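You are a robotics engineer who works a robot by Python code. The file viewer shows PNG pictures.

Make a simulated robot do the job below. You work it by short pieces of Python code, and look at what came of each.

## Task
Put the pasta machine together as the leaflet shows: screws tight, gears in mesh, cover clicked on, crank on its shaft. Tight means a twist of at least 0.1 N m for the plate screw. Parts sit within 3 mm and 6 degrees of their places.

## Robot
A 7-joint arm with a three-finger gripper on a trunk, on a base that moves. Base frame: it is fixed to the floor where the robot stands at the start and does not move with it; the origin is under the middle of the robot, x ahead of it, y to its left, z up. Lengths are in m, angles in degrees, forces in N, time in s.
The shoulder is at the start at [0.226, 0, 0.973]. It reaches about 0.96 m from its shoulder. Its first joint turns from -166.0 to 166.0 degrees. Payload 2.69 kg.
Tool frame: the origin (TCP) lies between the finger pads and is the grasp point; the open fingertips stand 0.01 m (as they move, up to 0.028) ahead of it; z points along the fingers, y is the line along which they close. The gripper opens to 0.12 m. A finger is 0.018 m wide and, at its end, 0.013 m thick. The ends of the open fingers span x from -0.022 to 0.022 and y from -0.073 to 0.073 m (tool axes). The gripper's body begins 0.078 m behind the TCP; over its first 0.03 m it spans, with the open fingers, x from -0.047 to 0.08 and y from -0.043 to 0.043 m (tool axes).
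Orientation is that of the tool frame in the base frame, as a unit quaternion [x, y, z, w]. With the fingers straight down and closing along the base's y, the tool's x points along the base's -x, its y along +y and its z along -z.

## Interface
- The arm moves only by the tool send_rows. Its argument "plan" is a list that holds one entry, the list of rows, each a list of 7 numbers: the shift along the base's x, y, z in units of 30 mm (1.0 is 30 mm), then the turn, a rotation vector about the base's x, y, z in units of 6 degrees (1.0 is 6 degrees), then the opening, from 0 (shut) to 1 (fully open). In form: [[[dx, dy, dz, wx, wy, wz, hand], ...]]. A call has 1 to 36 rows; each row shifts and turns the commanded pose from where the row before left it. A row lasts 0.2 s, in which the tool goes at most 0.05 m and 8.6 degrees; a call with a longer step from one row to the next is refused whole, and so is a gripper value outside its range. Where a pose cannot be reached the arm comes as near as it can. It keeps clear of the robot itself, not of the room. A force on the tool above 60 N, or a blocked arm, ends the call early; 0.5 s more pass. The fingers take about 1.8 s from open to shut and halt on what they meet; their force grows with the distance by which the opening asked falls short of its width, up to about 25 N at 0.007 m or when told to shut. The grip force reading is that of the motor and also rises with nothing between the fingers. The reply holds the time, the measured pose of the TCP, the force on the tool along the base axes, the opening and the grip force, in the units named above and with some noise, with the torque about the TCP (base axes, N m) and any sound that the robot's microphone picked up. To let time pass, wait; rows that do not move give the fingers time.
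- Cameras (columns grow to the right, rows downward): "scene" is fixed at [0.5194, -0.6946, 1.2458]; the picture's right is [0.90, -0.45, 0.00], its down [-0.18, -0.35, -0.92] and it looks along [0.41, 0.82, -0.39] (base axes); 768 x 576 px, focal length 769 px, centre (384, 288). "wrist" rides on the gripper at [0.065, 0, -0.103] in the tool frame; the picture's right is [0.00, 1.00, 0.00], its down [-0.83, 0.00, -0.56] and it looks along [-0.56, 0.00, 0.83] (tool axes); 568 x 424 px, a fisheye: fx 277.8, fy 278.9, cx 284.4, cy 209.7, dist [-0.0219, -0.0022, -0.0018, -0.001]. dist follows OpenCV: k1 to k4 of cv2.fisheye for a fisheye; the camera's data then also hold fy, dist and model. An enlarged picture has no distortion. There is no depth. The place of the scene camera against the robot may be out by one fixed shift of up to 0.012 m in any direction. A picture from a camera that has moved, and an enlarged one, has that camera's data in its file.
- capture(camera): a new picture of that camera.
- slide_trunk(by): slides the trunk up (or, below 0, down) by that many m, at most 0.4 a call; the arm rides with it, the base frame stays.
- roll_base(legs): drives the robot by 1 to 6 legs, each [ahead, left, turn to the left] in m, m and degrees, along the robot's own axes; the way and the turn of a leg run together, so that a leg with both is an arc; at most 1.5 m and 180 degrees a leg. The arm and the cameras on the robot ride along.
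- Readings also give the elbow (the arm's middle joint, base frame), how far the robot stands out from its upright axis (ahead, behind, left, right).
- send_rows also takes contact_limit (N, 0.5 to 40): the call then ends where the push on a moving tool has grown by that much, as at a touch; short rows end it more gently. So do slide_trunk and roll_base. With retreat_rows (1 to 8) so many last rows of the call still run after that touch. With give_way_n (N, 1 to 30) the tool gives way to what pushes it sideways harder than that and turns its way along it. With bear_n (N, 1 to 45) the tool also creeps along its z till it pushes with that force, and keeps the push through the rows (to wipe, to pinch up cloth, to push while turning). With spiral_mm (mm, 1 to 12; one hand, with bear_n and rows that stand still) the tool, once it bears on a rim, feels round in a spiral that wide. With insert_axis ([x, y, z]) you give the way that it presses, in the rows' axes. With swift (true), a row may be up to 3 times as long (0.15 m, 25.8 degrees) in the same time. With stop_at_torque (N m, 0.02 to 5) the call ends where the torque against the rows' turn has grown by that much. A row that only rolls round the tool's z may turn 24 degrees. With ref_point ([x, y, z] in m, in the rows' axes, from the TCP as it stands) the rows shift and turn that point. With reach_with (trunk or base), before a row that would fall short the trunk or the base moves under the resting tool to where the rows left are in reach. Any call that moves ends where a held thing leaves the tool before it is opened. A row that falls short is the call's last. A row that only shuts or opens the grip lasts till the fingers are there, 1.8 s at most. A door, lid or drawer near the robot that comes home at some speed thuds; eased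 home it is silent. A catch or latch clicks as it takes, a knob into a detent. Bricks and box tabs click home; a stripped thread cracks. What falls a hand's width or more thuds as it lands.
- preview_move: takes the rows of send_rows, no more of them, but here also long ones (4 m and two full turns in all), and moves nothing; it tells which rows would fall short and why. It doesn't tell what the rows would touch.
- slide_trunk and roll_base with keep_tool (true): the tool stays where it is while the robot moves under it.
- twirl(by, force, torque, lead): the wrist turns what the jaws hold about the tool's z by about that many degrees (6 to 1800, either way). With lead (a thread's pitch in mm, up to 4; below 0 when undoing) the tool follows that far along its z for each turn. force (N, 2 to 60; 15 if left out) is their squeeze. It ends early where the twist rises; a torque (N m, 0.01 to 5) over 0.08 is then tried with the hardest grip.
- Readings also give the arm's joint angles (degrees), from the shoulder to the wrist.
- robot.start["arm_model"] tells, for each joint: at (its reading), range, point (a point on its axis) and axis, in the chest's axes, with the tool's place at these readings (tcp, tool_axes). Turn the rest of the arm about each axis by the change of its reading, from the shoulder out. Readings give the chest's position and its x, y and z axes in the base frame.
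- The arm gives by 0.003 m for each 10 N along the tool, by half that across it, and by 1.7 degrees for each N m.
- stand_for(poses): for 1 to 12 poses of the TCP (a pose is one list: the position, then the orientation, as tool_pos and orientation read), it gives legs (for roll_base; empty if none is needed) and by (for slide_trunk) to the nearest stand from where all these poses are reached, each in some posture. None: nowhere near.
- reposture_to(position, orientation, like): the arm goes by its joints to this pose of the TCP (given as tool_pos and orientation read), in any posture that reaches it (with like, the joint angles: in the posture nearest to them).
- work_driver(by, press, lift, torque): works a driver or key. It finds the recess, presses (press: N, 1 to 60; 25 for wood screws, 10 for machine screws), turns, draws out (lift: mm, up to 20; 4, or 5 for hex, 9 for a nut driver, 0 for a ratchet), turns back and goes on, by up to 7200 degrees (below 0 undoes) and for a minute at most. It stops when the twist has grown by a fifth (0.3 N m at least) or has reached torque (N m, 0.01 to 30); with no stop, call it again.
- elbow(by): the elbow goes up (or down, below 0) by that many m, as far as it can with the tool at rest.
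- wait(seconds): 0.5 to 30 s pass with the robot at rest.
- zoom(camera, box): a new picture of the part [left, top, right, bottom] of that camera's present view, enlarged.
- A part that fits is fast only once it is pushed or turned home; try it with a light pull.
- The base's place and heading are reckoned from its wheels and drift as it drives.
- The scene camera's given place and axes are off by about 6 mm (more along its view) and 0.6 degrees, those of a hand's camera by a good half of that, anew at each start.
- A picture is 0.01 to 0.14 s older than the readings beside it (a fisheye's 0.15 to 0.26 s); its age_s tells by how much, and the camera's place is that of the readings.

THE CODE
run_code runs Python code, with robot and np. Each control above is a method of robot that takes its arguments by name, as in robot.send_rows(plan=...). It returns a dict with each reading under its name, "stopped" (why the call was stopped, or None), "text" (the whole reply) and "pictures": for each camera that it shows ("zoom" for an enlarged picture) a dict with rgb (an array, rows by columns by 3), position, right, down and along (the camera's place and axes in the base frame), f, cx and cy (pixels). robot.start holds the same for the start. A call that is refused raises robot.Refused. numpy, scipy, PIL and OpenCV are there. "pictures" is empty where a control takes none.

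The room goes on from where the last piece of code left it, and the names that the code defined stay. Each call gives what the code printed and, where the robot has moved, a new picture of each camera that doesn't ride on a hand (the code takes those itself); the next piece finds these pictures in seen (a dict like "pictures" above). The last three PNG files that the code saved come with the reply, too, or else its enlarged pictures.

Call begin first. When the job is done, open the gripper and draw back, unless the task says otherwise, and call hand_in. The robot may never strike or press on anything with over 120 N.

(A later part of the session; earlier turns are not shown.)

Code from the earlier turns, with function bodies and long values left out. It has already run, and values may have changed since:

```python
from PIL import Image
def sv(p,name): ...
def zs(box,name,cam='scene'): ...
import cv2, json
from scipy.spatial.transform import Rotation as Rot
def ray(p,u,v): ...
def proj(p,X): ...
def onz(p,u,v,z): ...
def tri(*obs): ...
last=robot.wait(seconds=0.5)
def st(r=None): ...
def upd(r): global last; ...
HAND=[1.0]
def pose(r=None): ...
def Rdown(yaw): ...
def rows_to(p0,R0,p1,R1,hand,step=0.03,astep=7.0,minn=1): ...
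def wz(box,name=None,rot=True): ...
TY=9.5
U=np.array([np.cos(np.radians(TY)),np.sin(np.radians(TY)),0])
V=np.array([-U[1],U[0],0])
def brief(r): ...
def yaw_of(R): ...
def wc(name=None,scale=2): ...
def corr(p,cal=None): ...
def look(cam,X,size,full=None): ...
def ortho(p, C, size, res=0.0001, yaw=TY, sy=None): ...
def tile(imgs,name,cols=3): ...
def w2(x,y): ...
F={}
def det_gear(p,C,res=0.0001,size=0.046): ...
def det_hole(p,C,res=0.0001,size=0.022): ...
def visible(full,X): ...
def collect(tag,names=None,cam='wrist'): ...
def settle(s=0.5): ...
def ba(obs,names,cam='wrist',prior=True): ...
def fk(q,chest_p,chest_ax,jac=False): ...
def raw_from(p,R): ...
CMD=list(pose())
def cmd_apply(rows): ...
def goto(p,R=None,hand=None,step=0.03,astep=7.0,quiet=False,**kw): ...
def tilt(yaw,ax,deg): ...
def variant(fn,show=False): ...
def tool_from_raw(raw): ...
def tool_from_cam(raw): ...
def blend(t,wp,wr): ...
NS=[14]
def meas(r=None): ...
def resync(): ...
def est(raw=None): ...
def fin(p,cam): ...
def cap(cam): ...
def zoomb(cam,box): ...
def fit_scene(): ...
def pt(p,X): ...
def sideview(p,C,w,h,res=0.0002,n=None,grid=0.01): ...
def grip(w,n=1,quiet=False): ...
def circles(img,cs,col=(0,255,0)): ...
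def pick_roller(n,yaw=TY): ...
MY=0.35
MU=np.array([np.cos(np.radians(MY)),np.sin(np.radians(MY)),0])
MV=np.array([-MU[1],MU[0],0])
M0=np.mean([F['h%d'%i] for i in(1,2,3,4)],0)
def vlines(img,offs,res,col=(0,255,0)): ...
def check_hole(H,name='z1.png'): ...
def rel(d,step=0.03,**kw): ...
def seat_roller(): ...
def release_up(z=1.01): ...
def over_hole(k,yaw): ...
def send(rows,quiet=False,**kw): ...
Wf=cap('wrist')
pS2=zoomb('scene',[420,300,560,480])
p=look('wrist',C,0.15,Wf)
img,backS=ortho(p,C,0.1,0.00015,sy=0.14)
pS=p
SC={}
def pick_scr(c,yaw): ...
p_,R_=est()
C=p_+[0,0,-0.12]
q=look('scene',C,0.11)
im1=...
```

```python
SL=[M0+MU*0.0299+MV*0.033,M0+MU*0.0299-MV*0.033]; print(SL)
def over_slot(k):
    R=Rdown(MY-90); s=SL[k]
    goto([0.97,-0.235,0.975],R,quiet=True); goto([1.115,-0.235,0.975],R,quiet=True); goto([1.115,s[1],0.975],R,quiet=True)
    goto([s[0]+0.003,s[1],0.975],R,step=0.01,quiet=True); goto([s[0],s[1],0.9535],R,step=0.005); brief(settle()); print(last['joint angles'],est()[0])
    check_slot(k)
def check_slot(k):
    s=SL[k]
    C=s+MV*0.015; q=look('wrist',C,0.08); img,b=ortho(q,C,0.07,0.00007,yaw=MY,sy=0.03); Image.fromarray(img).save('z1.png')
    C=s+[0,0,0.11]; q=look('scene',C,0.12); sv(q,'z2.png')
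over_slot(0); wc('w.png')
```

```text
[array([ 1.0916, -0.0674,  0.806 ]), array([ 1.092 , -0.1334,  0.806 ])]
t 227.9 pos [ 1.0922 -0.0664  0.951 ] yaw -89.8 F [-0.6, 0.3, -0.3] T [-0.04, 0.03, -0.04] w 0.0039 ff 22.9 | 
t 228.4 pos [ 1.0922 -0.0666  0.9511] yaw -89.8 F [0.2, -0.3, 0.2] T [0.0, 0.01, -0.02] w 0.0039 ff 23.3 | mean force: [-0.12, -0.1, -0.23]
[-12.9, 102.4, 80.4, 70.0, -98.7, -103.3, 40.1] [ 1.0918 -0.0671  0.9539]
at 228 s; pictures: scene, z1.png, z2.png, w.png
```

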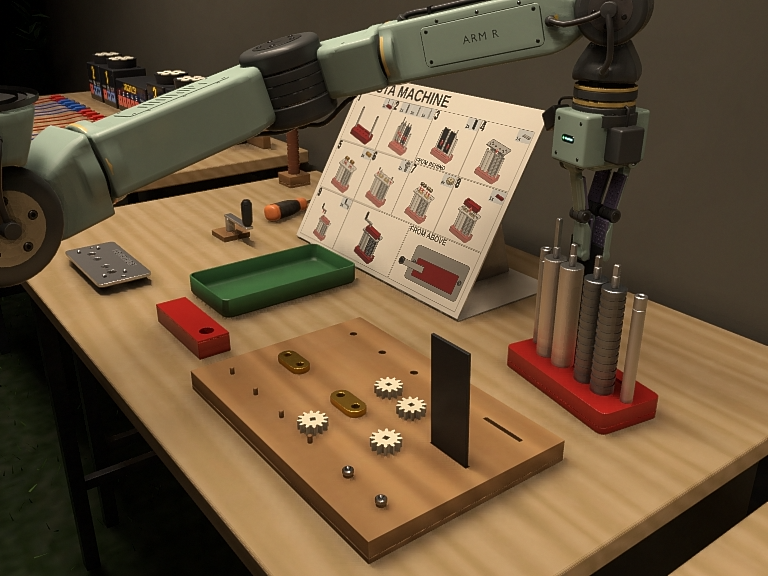

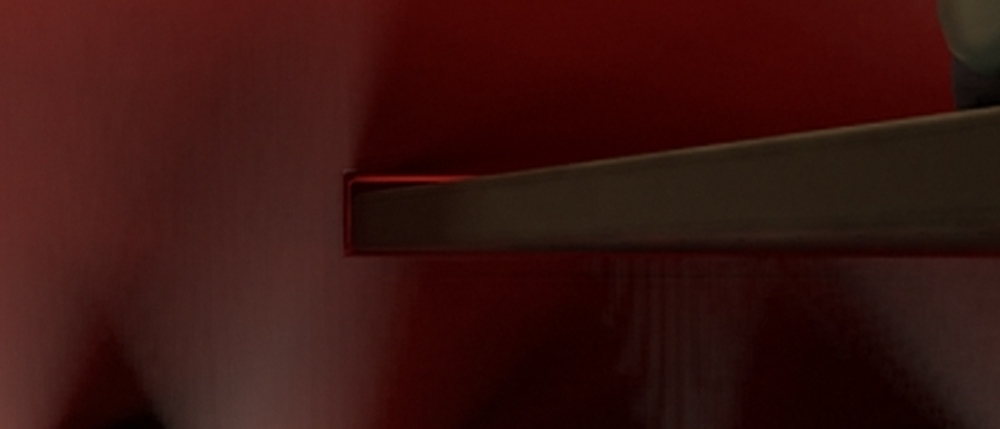

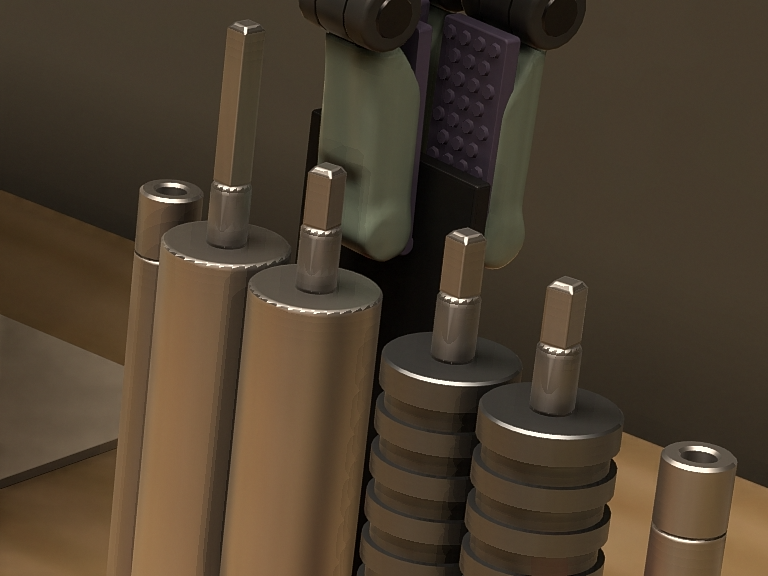

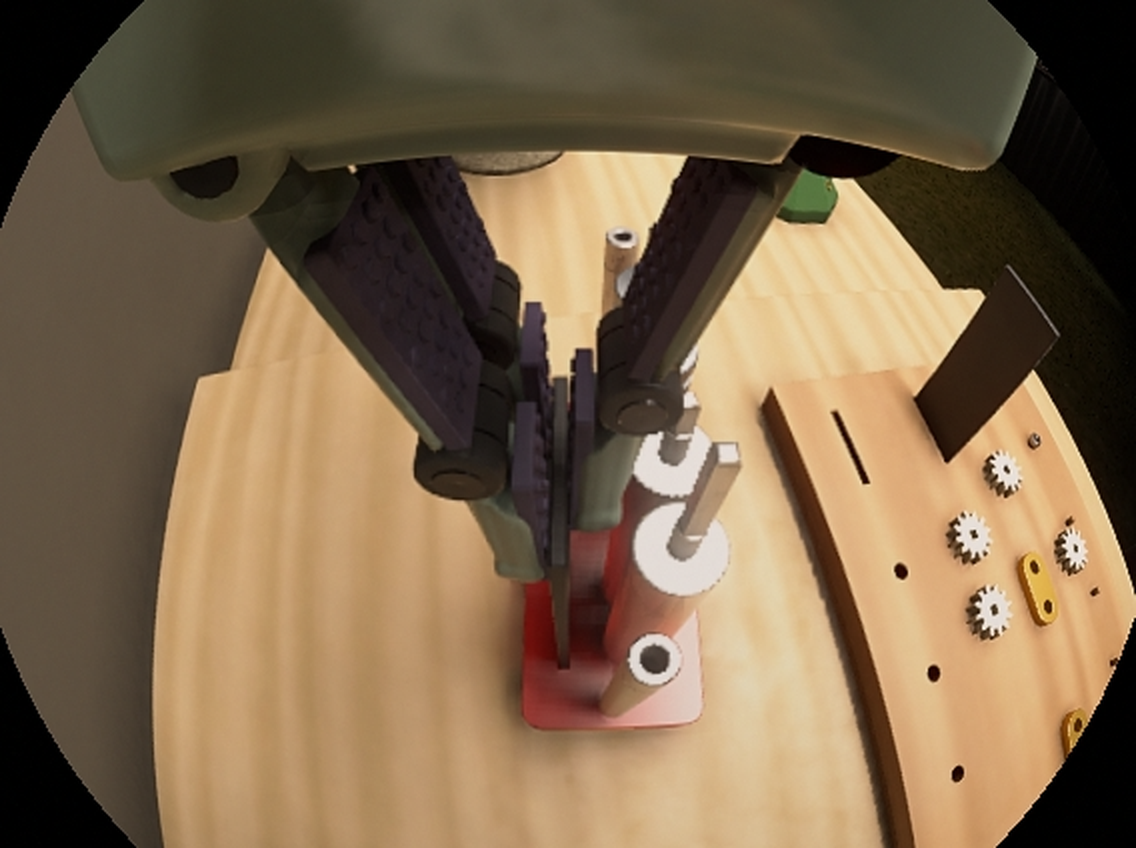

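```python
rel([0.0005,-0.0008,0],quiet=True); settle(); check_slot(0); Image.open('z1.png').save('z0.png')
p=CMD[0].copy()
r=goto([p[0],p[1],0.942],step=0.002,contact_limit=3); brief(settle())
if not r['stopped']:
    r=goto([p[0],p[1],0.929],step=0.001,contact_limit=3); brief(settle())
print(est()[0]); check_slot(0)
```

```text
t 231.1 pos [ 1.0926 -0.0667  0.9411] yaw -89.8 F [0.5, 0.0, -0.3] T [0.04, -0.02, -0.03] w 0.0039 ff 22.8 | 
t 231.6 pos [ 1.0926 -0.0669  0.9412] yaw -89.8 F [-0.3, 0.3, -0.2] T [-0.04, 0.0, -0.01] w 0.0039 ff 22.3 | mean force: [0.01, 0.14, -0.23]
t 235.0 pos [ 1.0921 -0.067   0.9319] yaw -89.8 F [0.2, 0.4, 0.7] T [-0.03, -0.01, 0.01] w 0.0039 ff 23.1 | stopped in row 14: the force on the tool changed by as much as was asked; the commanded pose now lies on the row's line, as far along as the tool got
t 235.5 pos [ 1.0921 -0.067   0.9319] yaw -89.8 F [0.5, -0.5, 0.0] T [-0.02, 0.0, 0.01] w 0.0039 ff 22.2 | mean force: [-0.37, -0.4, -0.06]
[ 1.0922 -0.0678  0.9322]
at 235 s; pictures: scene, z0.png, z1.png, z2.png
```

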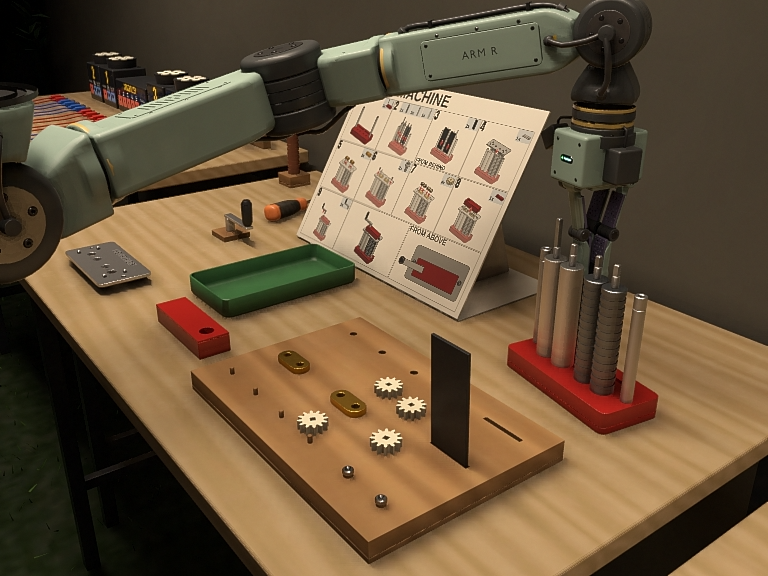

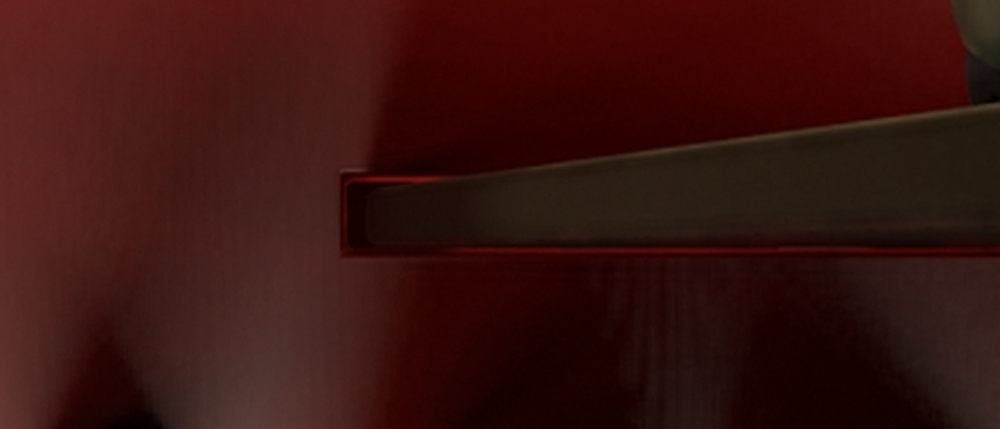

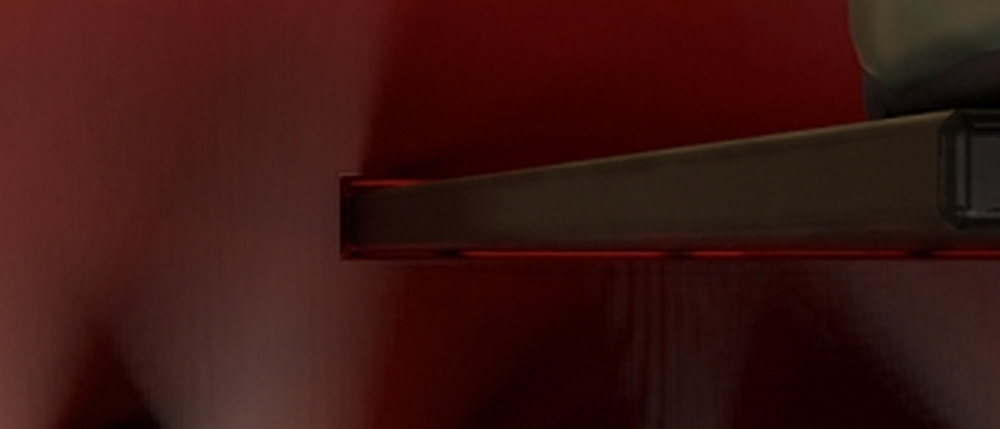

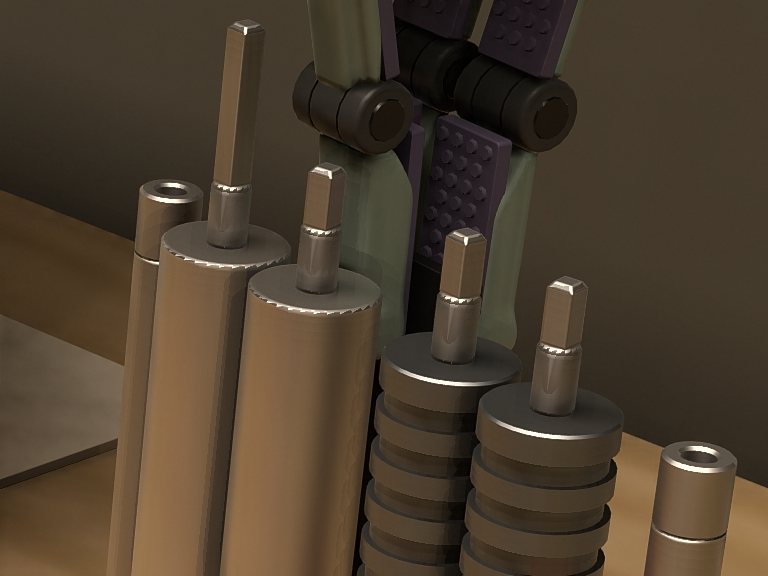

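```python
grip(0.008,2); rel([0,0,0.028],step=0.004); goto([CMD[0][0],CMD[0][1],1.01],quiet=True); settle()
C=SL[0]+[0,0,0.118]; q=look('wrist',C,0.09); img,b=ortho(q,C,0.08,0.0001,yaw=MY,sy=0.03); cv2.line(img,(0,150),(800,150),(0,255,0),1); Image.fromarray(img).save('z0.png')
goto([1.0,-0.15,1.01],-85,quiet=True)
pick_scr(np.array([0.857,-0.1724]),-80.1)
p_,R_=est(); C=p_+[0,0,-0.12]
q=look('scene',C,0.11); im1=vlines(sideview(q,C+R_.apply([0,-0.002,0]),0.07,0.07,0.0001,n=R_.apply([0,1,0]),grid=0.005)[0],[-0.0248,0.0248],0.0001)
tile([im1],'z1.png')
```

```text
t 236.0 pos [ 1.0921 -0.0669  0.9319] yaw -89.8 F [-1.1, 0.7, 0.8] T [-0.01, 0.02, 0.01] w 0.0079 ff 0.2 | mean force: [-0.03, -0.14, -0.35]
t 237.9 pos [ 1.0916 -0.0683  0.9588] yaw -89.8 F [0.2, 0.0, -0.2] T [-0.01, 0.0, -0.01] w 0.0079 ff 0.1 | 
t 244.9 pos [ 0.8557 -0.1738  0.9309] yaw -80.0 F [0.0, 0.4, 0.6] T [-0.01, 0.0, -0.02] w 0.024 ff 0.0 | 
t 246.4 pos [ 0.8569 -0.1724  0.9301] yaw -80.0 F [0.4, 0.7, 0.7] T [-0.02, -0.01, 0.01] w 0.004 ff 22.6 | mean force: [-0.16, 0.06, -0.02]
t 246.9 pos [ 0.8569 -0.1724  0.9301] yaw -80.0 F [0.1, 0.6, 0.3] T [0.01, 0.01, -0.02] w 0.004 ff 22.8 | mean force: [0.31, 0.34, -0.32]
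t 248.0 pos [ 0.8569 -0.173   0.9404] yaw -79.9 F [0.0, 1.2, -0.4] T [0.01, -0.07, 0.03] w 0.004 ff 22.8 | 
t 249.0 pos [ 0.8567 -0.1725  0.9675] yaw -80.0 F [0.5, -0.3, -0.8] T [-0.03, -0.02, 0.02] w 0.004 ff 23.3 | 
t 249.5 pos [ 0.8567 -0.1726  0.9673] yaw -80.0 F [-0.4, 0.0, 0.8] T [0.01, 0.01, 0.02] w 0.004 ff 23.3 | mean force: [-0.43, -0.15, 0.14]
at 250 s; pictures: scene, z0.png, z1.png
```

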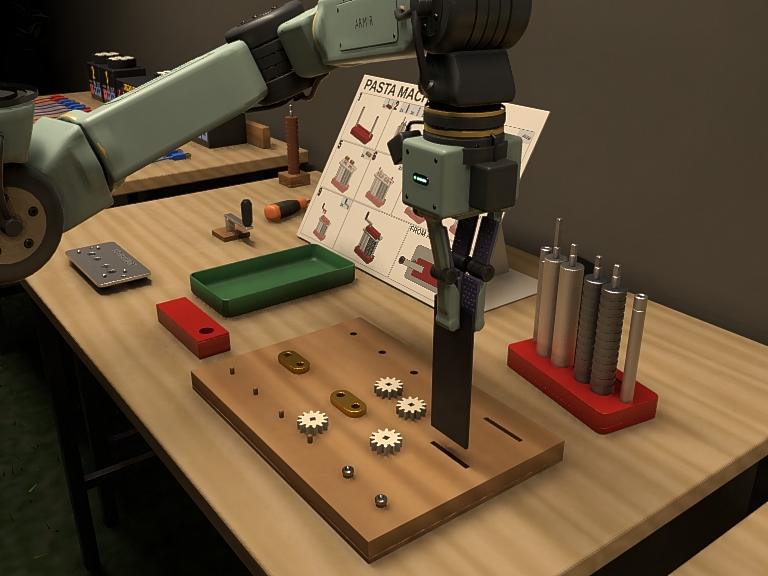

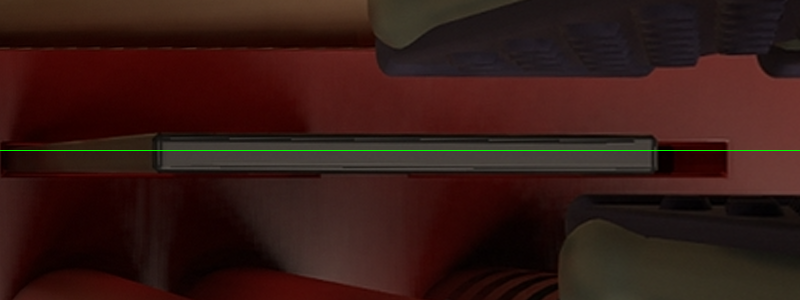

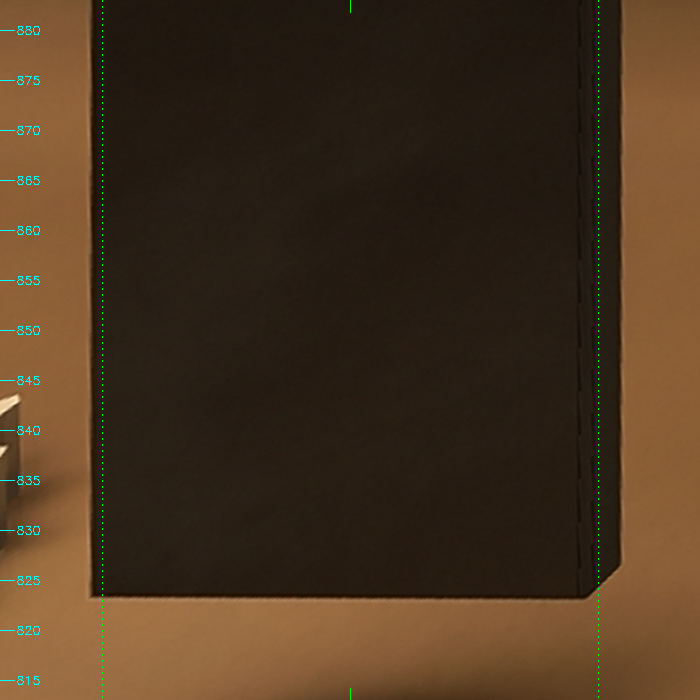

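```python
over_slot(1)
```

```text
t 255.8 pos [ 1.0922 -0.1339  0.9531] yaw -89.5 F [0.8, 0.3, -0.7] T [0.03, 0.0, 0.0] w 0.004 ff 22.4 | 
t 256.3 pos [ 1.0922 -0.1338  0.953 ] yaw -89.5 F [0.1, 0.3, -0.6] T [0.0, 0.0, 0.03] w 0.004 ff 22.4 | mean force: [-0.09, -0.2, -0.13]
[-4.3, 103.4, 83.0, 64.5, -99.3, -101.8, 37.0] [ 1.092  -0.1335  0.9537]
at 256 s; pictures: scene, z1.png, z2.png
```

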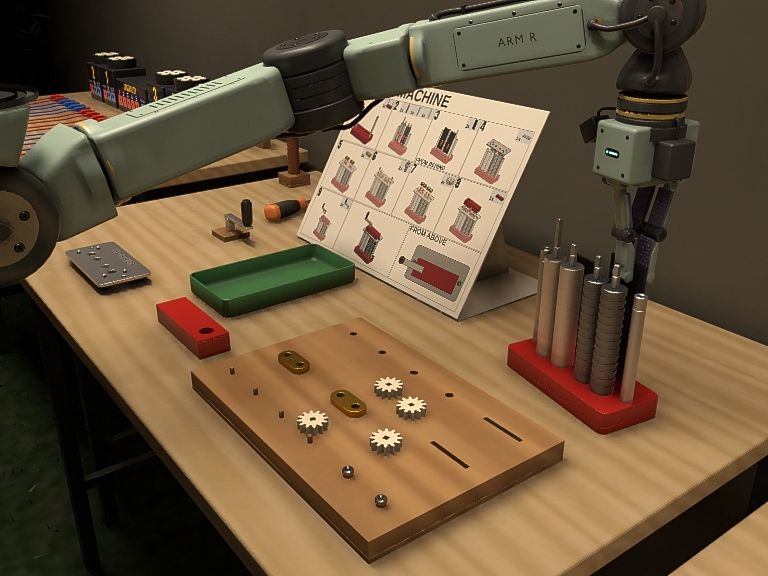

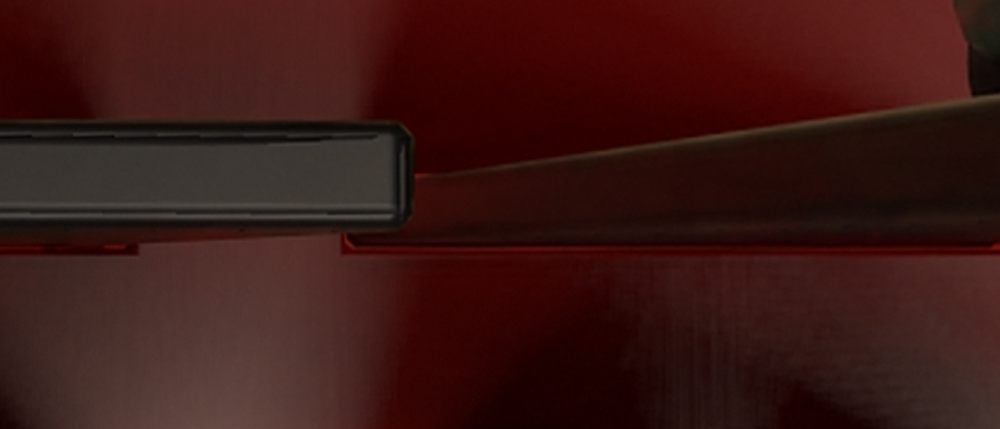

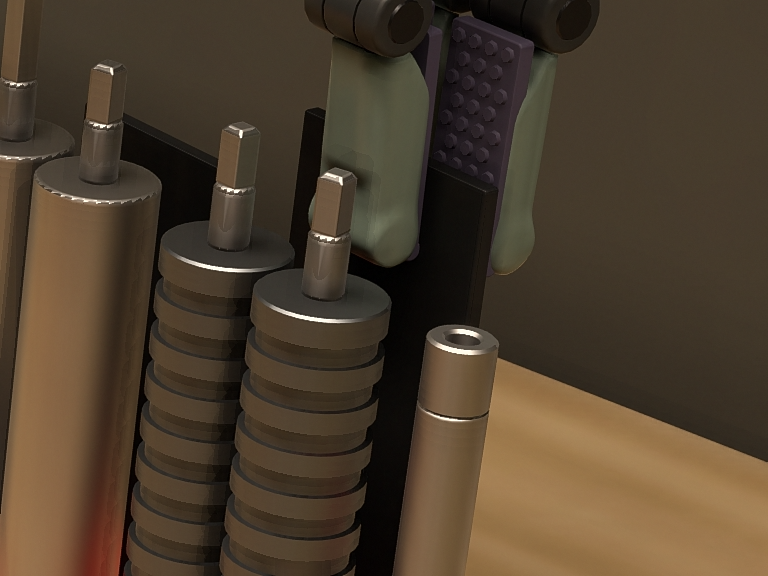

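```python
rel([0.0002,-0.0011,0],quiet=True); settle()
p=CMD[0].copy()
r=goto([p[0],p[1],0.942],step=0.002,contact_limit=3); brief(settle())
if not r['stopped']:
    r=goto([p[0],p[1],0.929],step=0.001,contact_limit=3); brief(settle())
print(est()[0])
if est()[0][2]<0.934:
    grip(0.008,2); rel([0,0,0.028],step=0.004); goto([CMD[0][0],CMD[0][1],1.01],quiet=True)
    goto([1.08,-0.15,1.03],MY-90,hand=1.0); settle()
    C=M0+MU*0.012+[0,0,0.12]; q=look('wrist',C,0.19); img,b=ortho(q,C,0.18,0.00015,yaw=MY,sy=0.07); Image.fromarray(img).save('z0.png'); wc('w.png')
```

```text
t 258.8 pos [ 1.0921 -0.1354  0.9403] yaw -89.5 F [-0.8, -0.1, -0.1] T [-0.01, 0.0, 0.06] w 0.004 ff 22.9 | 
t 259.3 pos [ 1.0921 -0.1354  0.9406] yaw -89.5 F [-0.6, 0.1, -0.5] T [0.01, 0.01, 0.0] w 0.004 ff 22.4 | mean force: [0.23, -0.09, -0.41]
t 262.4 pos [ 1.091  -0.1349  0.9321] yaw -89.5 F [0.6, 0.1, 0.5] T [0.03, -0.02, 0.02] w 0.004 ff 23.0 | stopped in row 13: the force on the tool changed by as much as was asked; the commanded pose now lies on the row's line, as far along as the tool got
t 262.9 pos [ 1.091  -0.135   0.9321] yaw -89.5 F [0.4, -0.7, 0.1] T [0.0, -0.01, 0.02] w 0.004 ff 22.6 | mean force: [0.08, -0.16, 0.52]
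[ 1.0919 -0.1347  0.9323]
t 263.4 pos [ 1.0923 -0.1348  0.9312] yaw -89.5 F [0.4, 0.7, 0.3] T [0.0, 0.0, 0.02] w 0.008 ff 0.0 | mean force: [0.28, -0.19, -0.32]
t 265.4 pos [ 1.0924 -0.1341  0.9598] yaw -89.5 F [0.7, -0.5, 0.6] T [-0.01, 0.02, -0.02] w 0.008 ff 0.1 | 
t 267.5 pos [ 1.0796 -0.1492  1.0304] yaw -89.7 F [-0.2, 0.0, -0.9] T [0.0, 0.04, -0.02] w 0.0829 ff 0.1 |
at 268 s; pictures: scene, z0.png, w.png
```

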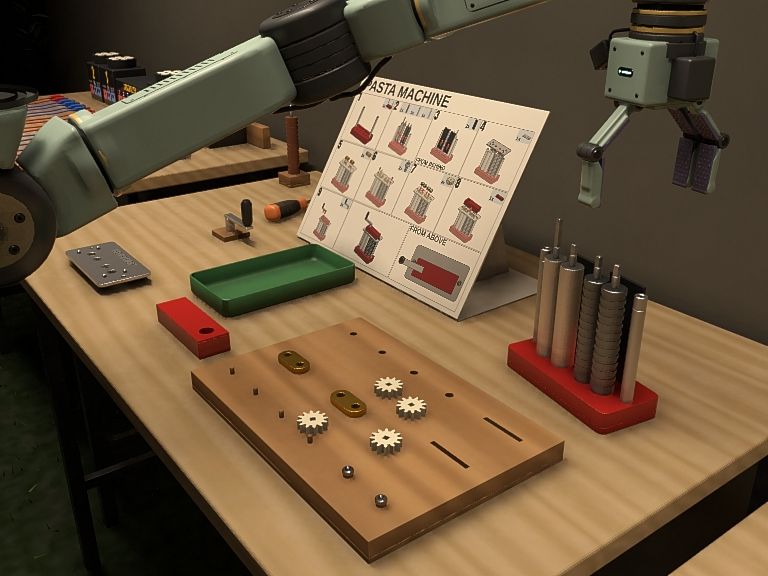

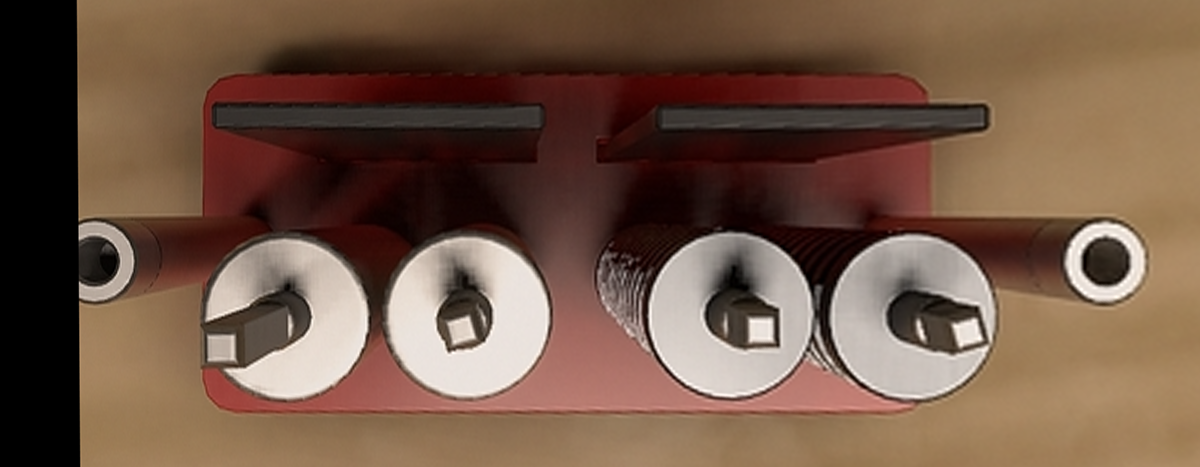

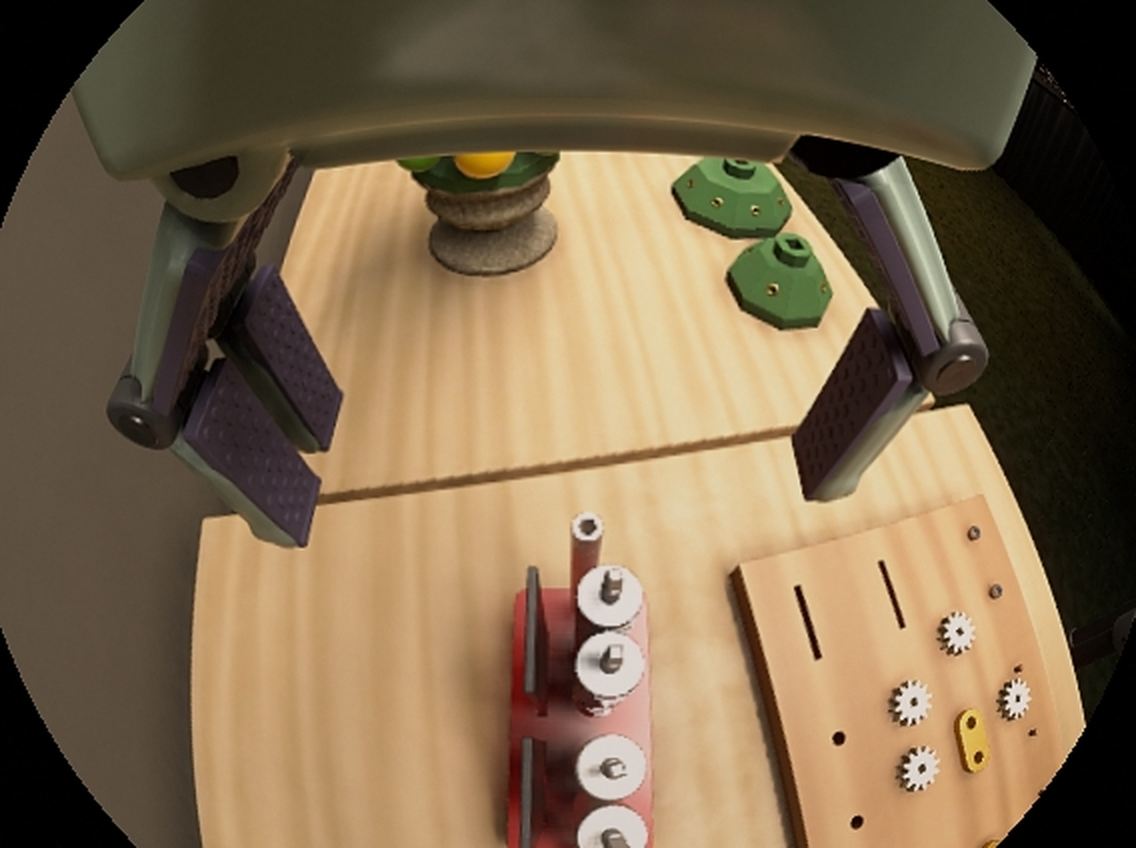

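```python
goto([0.85,-0.02,1.03],-80.5,quiet=True); goto([0.78,0.25,1.0],-80.5,quiet=True); print(last['joint angles'])
goto([0.68,0.50,0.97],-80.5,quiet=True); brief(settle()); print(last['joint angles'],last['elbow'])
Wf=cap('wrist'); wc('w.png')
C=np.array([0.635,0.55,0.795]); pP=look('wrist',C,0.22,Wf); img,backP=ortho(pP,C,0.22,0.0002,sy=0.14); Image.fromarray(img).save('z1.png')
pP2=zoomb('scene',[55,230,165,305]); sv(pP2,'z2.png')
```

```text
[-90.2, 105.3, 60.3, 126.0, -120.5, -103.2, 46.7]
t 275.6 pos [0.6795 0.4995 0.9693] yaw -80.7 F [0.2, 0.3, -0.5] T [0.03, 0.0, -0.03] w 0.1201 ff 0.0 | mean force: [-0.06, 0.15, 0.26]
[-113.2, 106.3, 74.8, 104.8, -109.8, -100.1, 94.6] [0.3449, 0.3817, 1.1294]
at 276 s; pictures: scene, w.png, z1.png, z2.png
```

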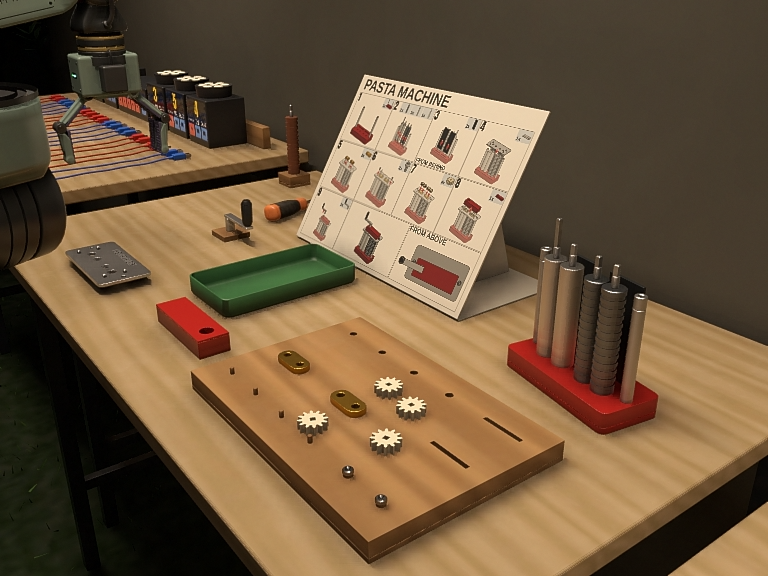

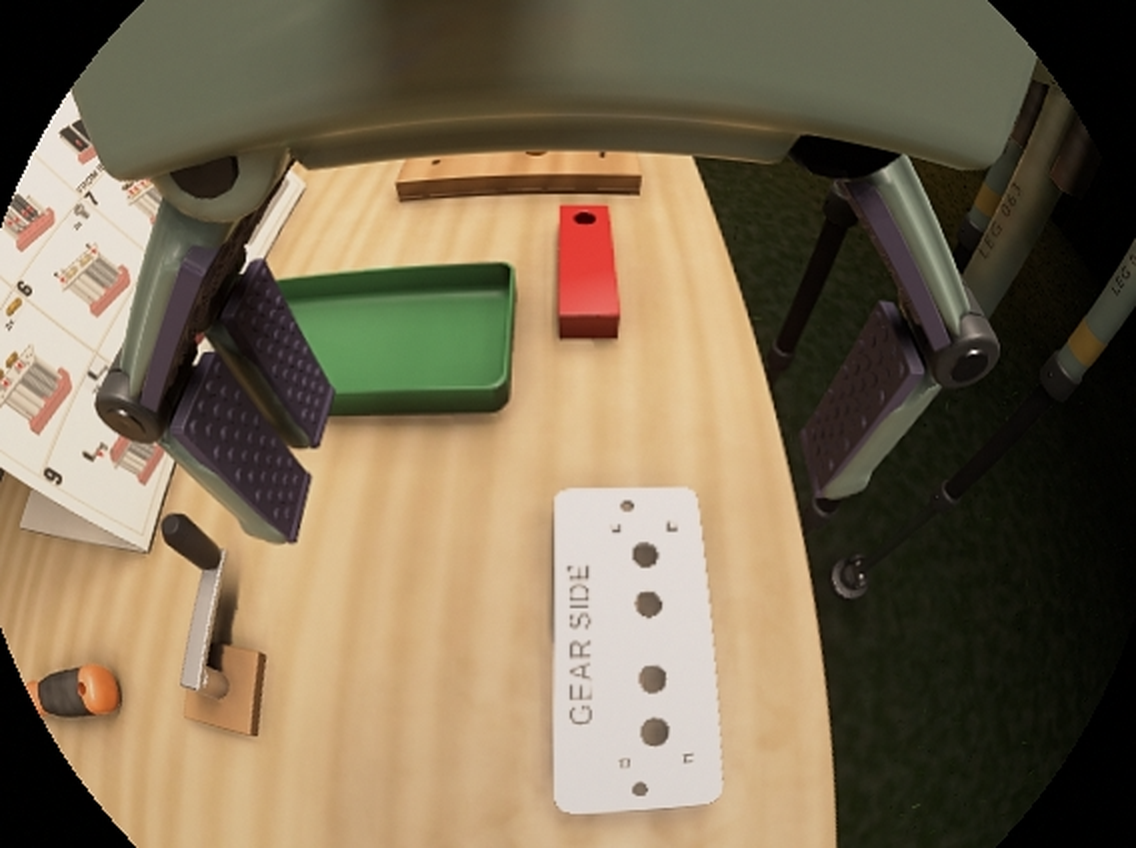

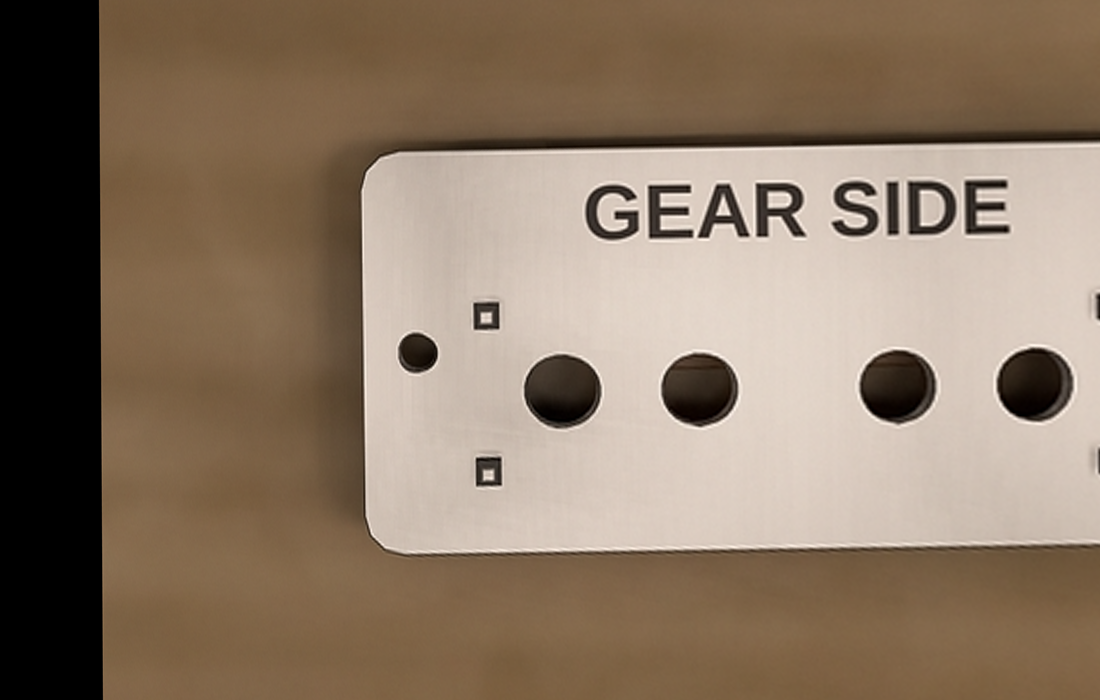

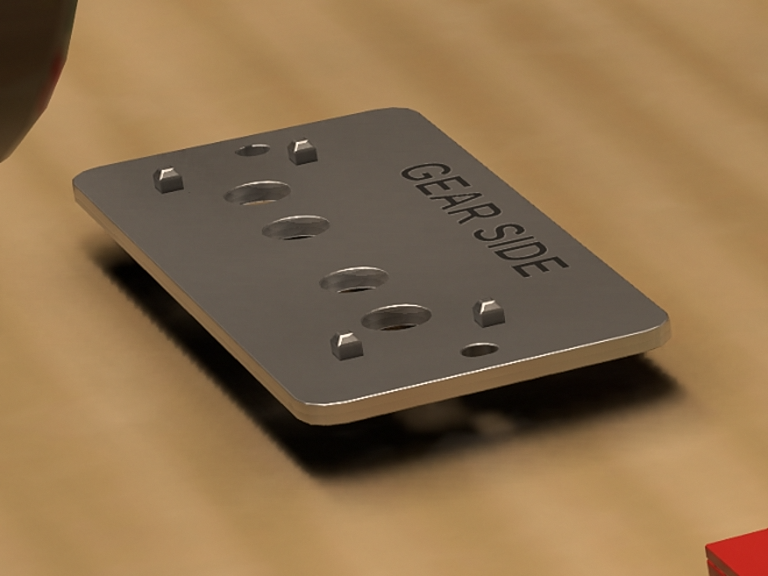

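```python
PH=[]
for w,s in zip([(563,390),(699,388),(898,385),(1034,383),(418,352)],[(257,192),(296,227),(353,278),(396,317),(252,149)]):
    X,e=tri(pt(pP,backP(*w)),(pP2,*s)); print(X,e); PH.append(X)
PHw=[pt(pP,backP(*w)) for w in [(563,390),(699,388),(898,385),(1034,383),(418,352)]]
goto([0.645,0.53,0.90],-45,quiet=True); settle()
C=np.mean(PH[:4],0)+U*0.008; pP3=look('wrist',C,0.2); img,backP3=ortho(pP3,C,0.2,0.0002,sy=0.12); Image.fromarray(img).save('z1.png'); print(C)
q=look('scene',C,0.12); Image.fromarray(sideview(q,C-V*0.086,0.12,0.04,0.00012,n=V,grid=0.005)[0]).save('z2.png')
```

```text
[0.6275 0.5465 0.8018] [0.92, 0.92]
[0.6323 0.5203 0.8014] [0.8, 0.8]
[0.6393 0.4821 0.8015] [0.88, 0.88]
[0.6442 0.4557 0.8009] [0.71, 0.71]
[0.6302 0.5756 0.8022] [0.95, 0.95]
[0.6437 0.5025 0.8014]
at 278 s; pictures: scene, z1.png, z2.png
```

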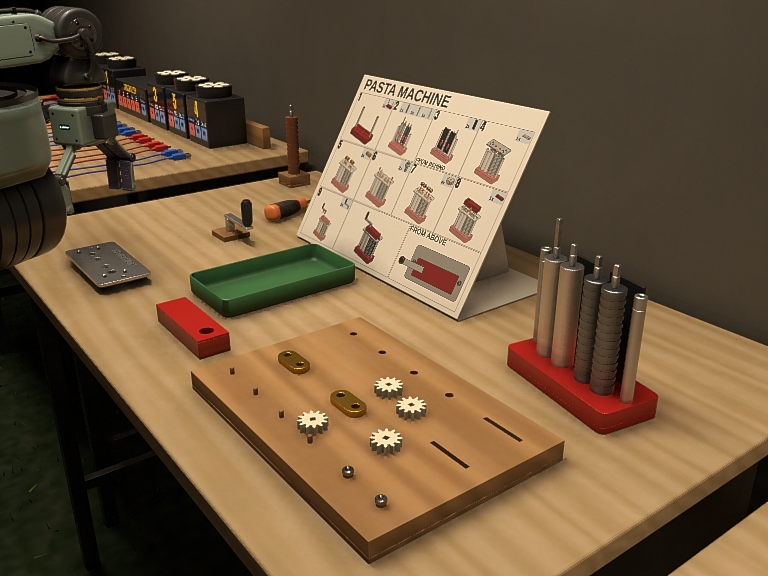

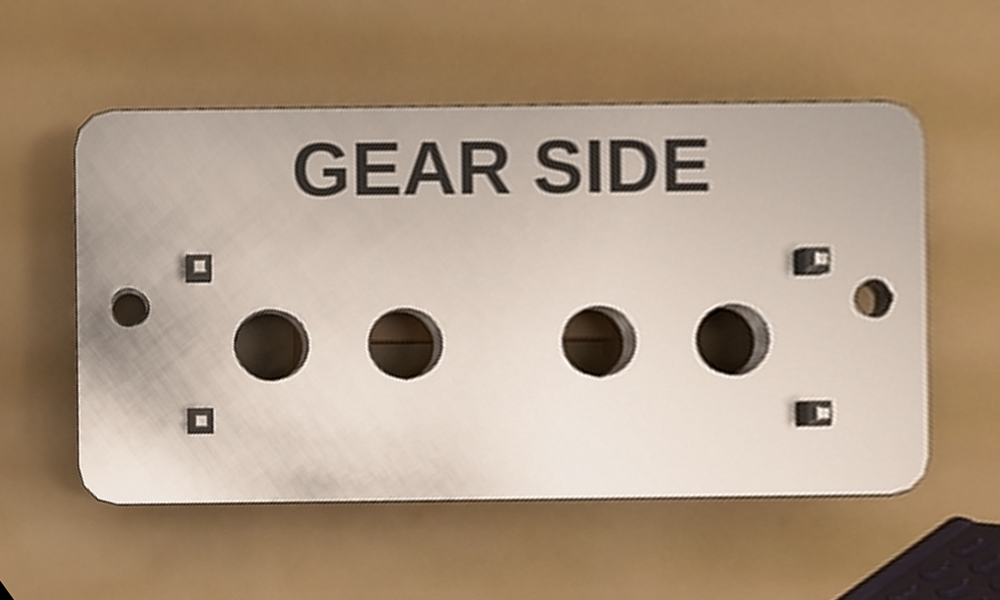

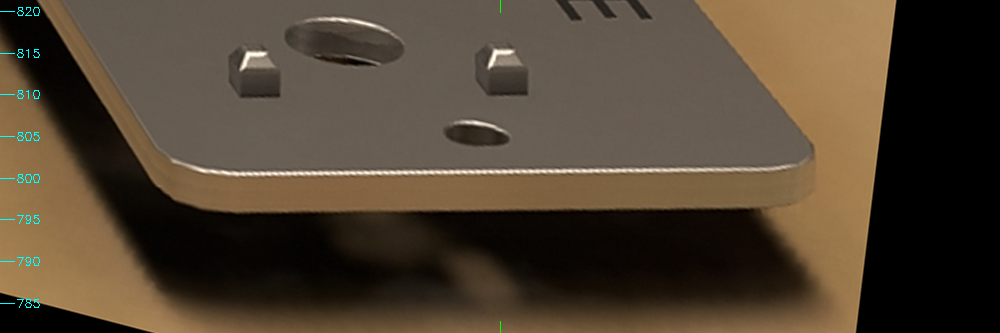

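```python
PC=onz(pP3,*proj(pP3,backP3(502,302.5)),0.7995); print(PC)
R=Rdown(10.2-90)
goto([PC[0],PC[1],0.86],R,hand=0.098/0.12,quiet=True); settle()
r=goto([PC[0],PC[1],0.813],R,contact_limit=5)
if not r['stopped']:
    grip(0.086,2,quiet=True); grip(0.06,1); brief(settle())
    goto([PC[0],PC[1],0.825],R,step=0.004); goto([PC[0],PC[1],0.87],R,step=0.015); brief(settle())
p_,R_=est()
C=p_+[0,0,-0.0135]; q=look('wrist',C,0.2); img,b=ortho(q,C,0.2,0.0002,yaw=yaw_of(R_)+90,sy=0.12); Image.fromarray(img).save('z1.png')
q=look('scene',C,0.14); sv(q,'z2.png'); wc('w.png')
```

```text
[0.6436 0.5012 0.7995]
t 282.0 pos [0.6434 0.5012 0.8118] yaw -79.7 F [-0.6, -0.1, -0.2] T [-0.01, -0.05, 0.02] w 0.0981 ff 0.1 | 
t 283.6 pos [0.6434 0.5012 0.8119] yaw -79.7 F [0.6, -0.5, 0.4] T [0.03, 0.03, 0.0] w 0.08 ff 25.2 | mean force: [0.05, -0.2, 0.07]
t 284.1 pos [0.6434 0.5012 0.8119] yaw -79.7 F [-0.1, 0.3, 1.3] T [0.07, -0.04, 0.04] w 0.08 ff 24.5 | mean force: [-0.01, 0.19, 0.39]
t 284.9 pos [0.6438 0.5001 0.8239] yaw -79.7 F [-0.2, 0.4, -1.6] T [-0.01, 0.01, 0.01] w 0.08 ff 25.0 | 
t 286.1 pos [0.6441 0.5008 0.8693] yaw -79.7 F [0.5, 0.2, -2.2] T [-0.02, -0.04, 0.01] w 0.08 ff 25.0 | 
t 286.6 pos [0.6443 0.501  0.8688] yaw -79.7 F [0.5, 0.4, -1.4] T [0.02, 0.01, -0.03] w 0.08 ff 24.7 | mean force: [-0.25, 0.03, -1.49]
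at 287 s; pictures: scene, z1.png, z2.png, w.png
```

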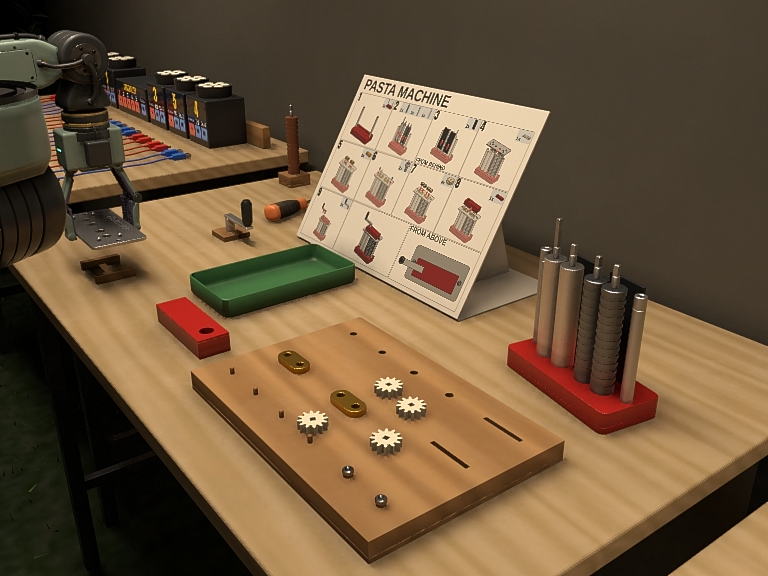

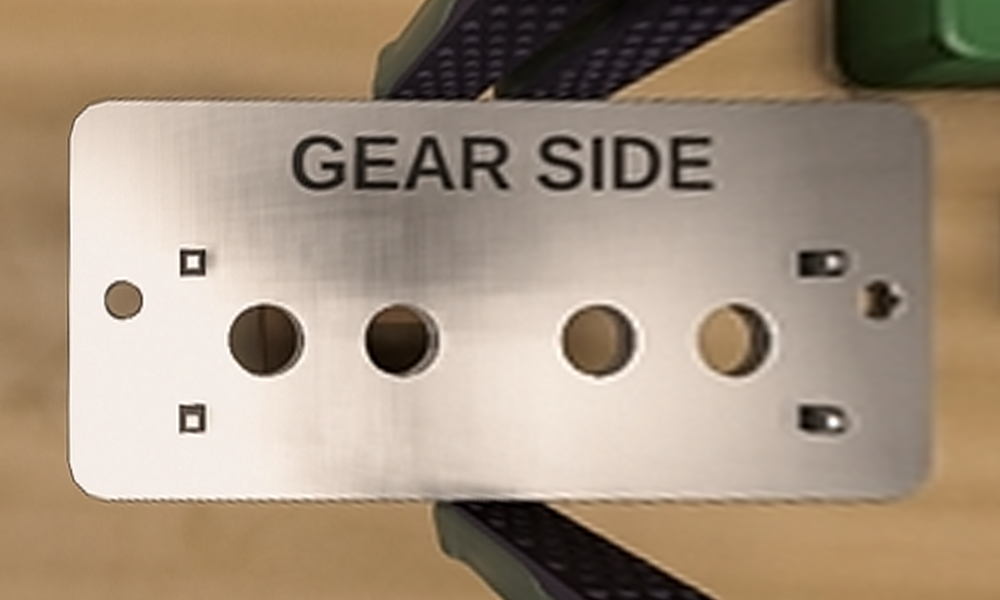

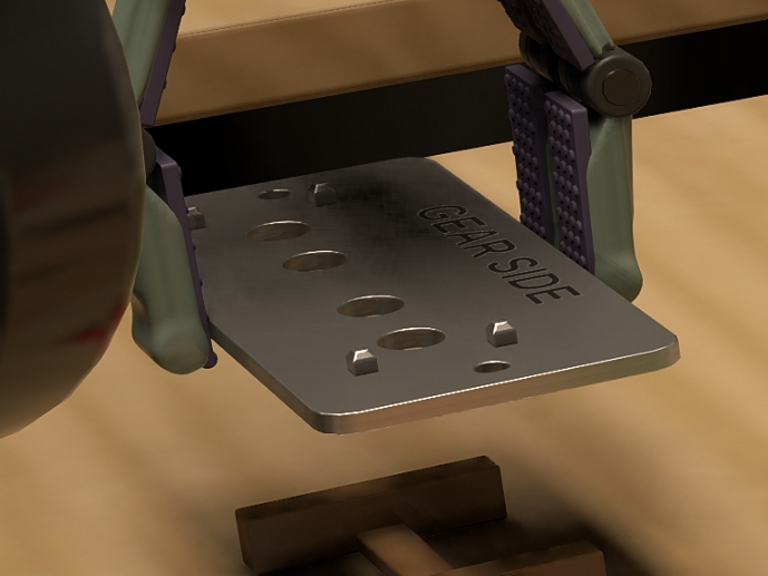

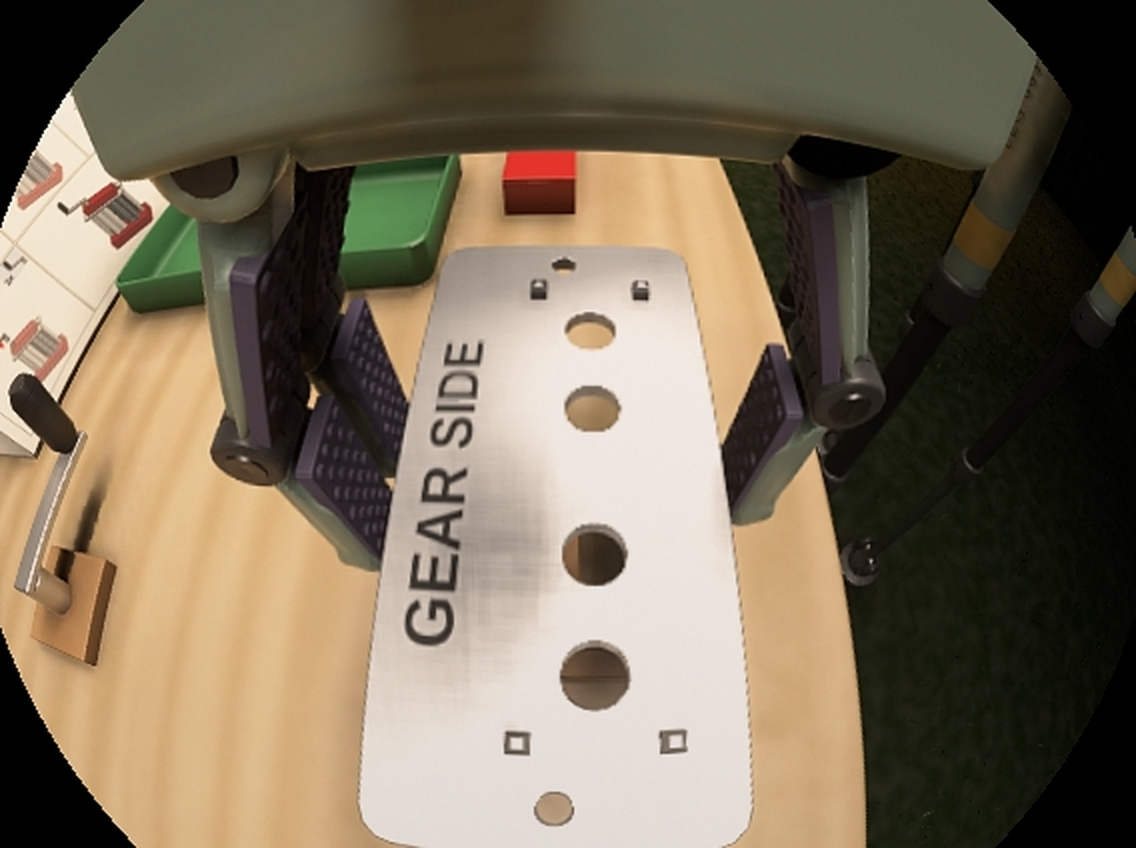

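```python
goto([0.66,0.48,0.98],quiet=True); goto([0.78,0.25,1.02],quiet=True); goto([0.88,-0.04,1.02],quiet=True)
R=Rdown(MY-90); PM=(F['p1']+F['p2'])/2; print(PM,M0+MU*0.008)
goto([PM[0],PM[1],1.02],R,quiet=True); goto([PM[0],PM[1],0.995],R,step=0.01); brief(settle())
def plate_view(name):
    p_,R_=est(); C=p_+[0,0,-0.0135]; ims=[]; full=cap('wrist')
    for s,du in [(0.075,0),(0.0464,-0.008),(0.0196,-0.008),(-0.0196,-0.008),(-0.0464,-0.008),(-0.075,0)]:
        X=C+MV*s+MU*du; q=look('wrist',X,0.03,full); ims.append(ortho(q,X,0.024,0.00006,yaw=MY)[0])
    tile(ims,name)
plate_view('z1.png')
q=look('scene',PM+[0,0,0.03],0.16); sv(q,'z2.png')
```

```text
[ 1.07   -0.101   0.9268] [ 1.0699 -0.1006  0.806 ]
t 295.5 pos [ 1.0689 -0.1012  0.9943] yaw -89.8 F [0.6, -0.2, -1.8] T [-0.02, 0.01, 0.01] w 0.08 ff 25.1 | 
t 296.0 pos [ 1.0687 -0.1012  0.9948] yaw -89.8 F [-0.5, 0.1, -1.5] T [0.0, 0.01, -0.01] w 0.08 ff 24.8 | mean force: [-0.37, 0.14, -1.51]
at 296 s; pictures: scene, z1.png, z2.png
```

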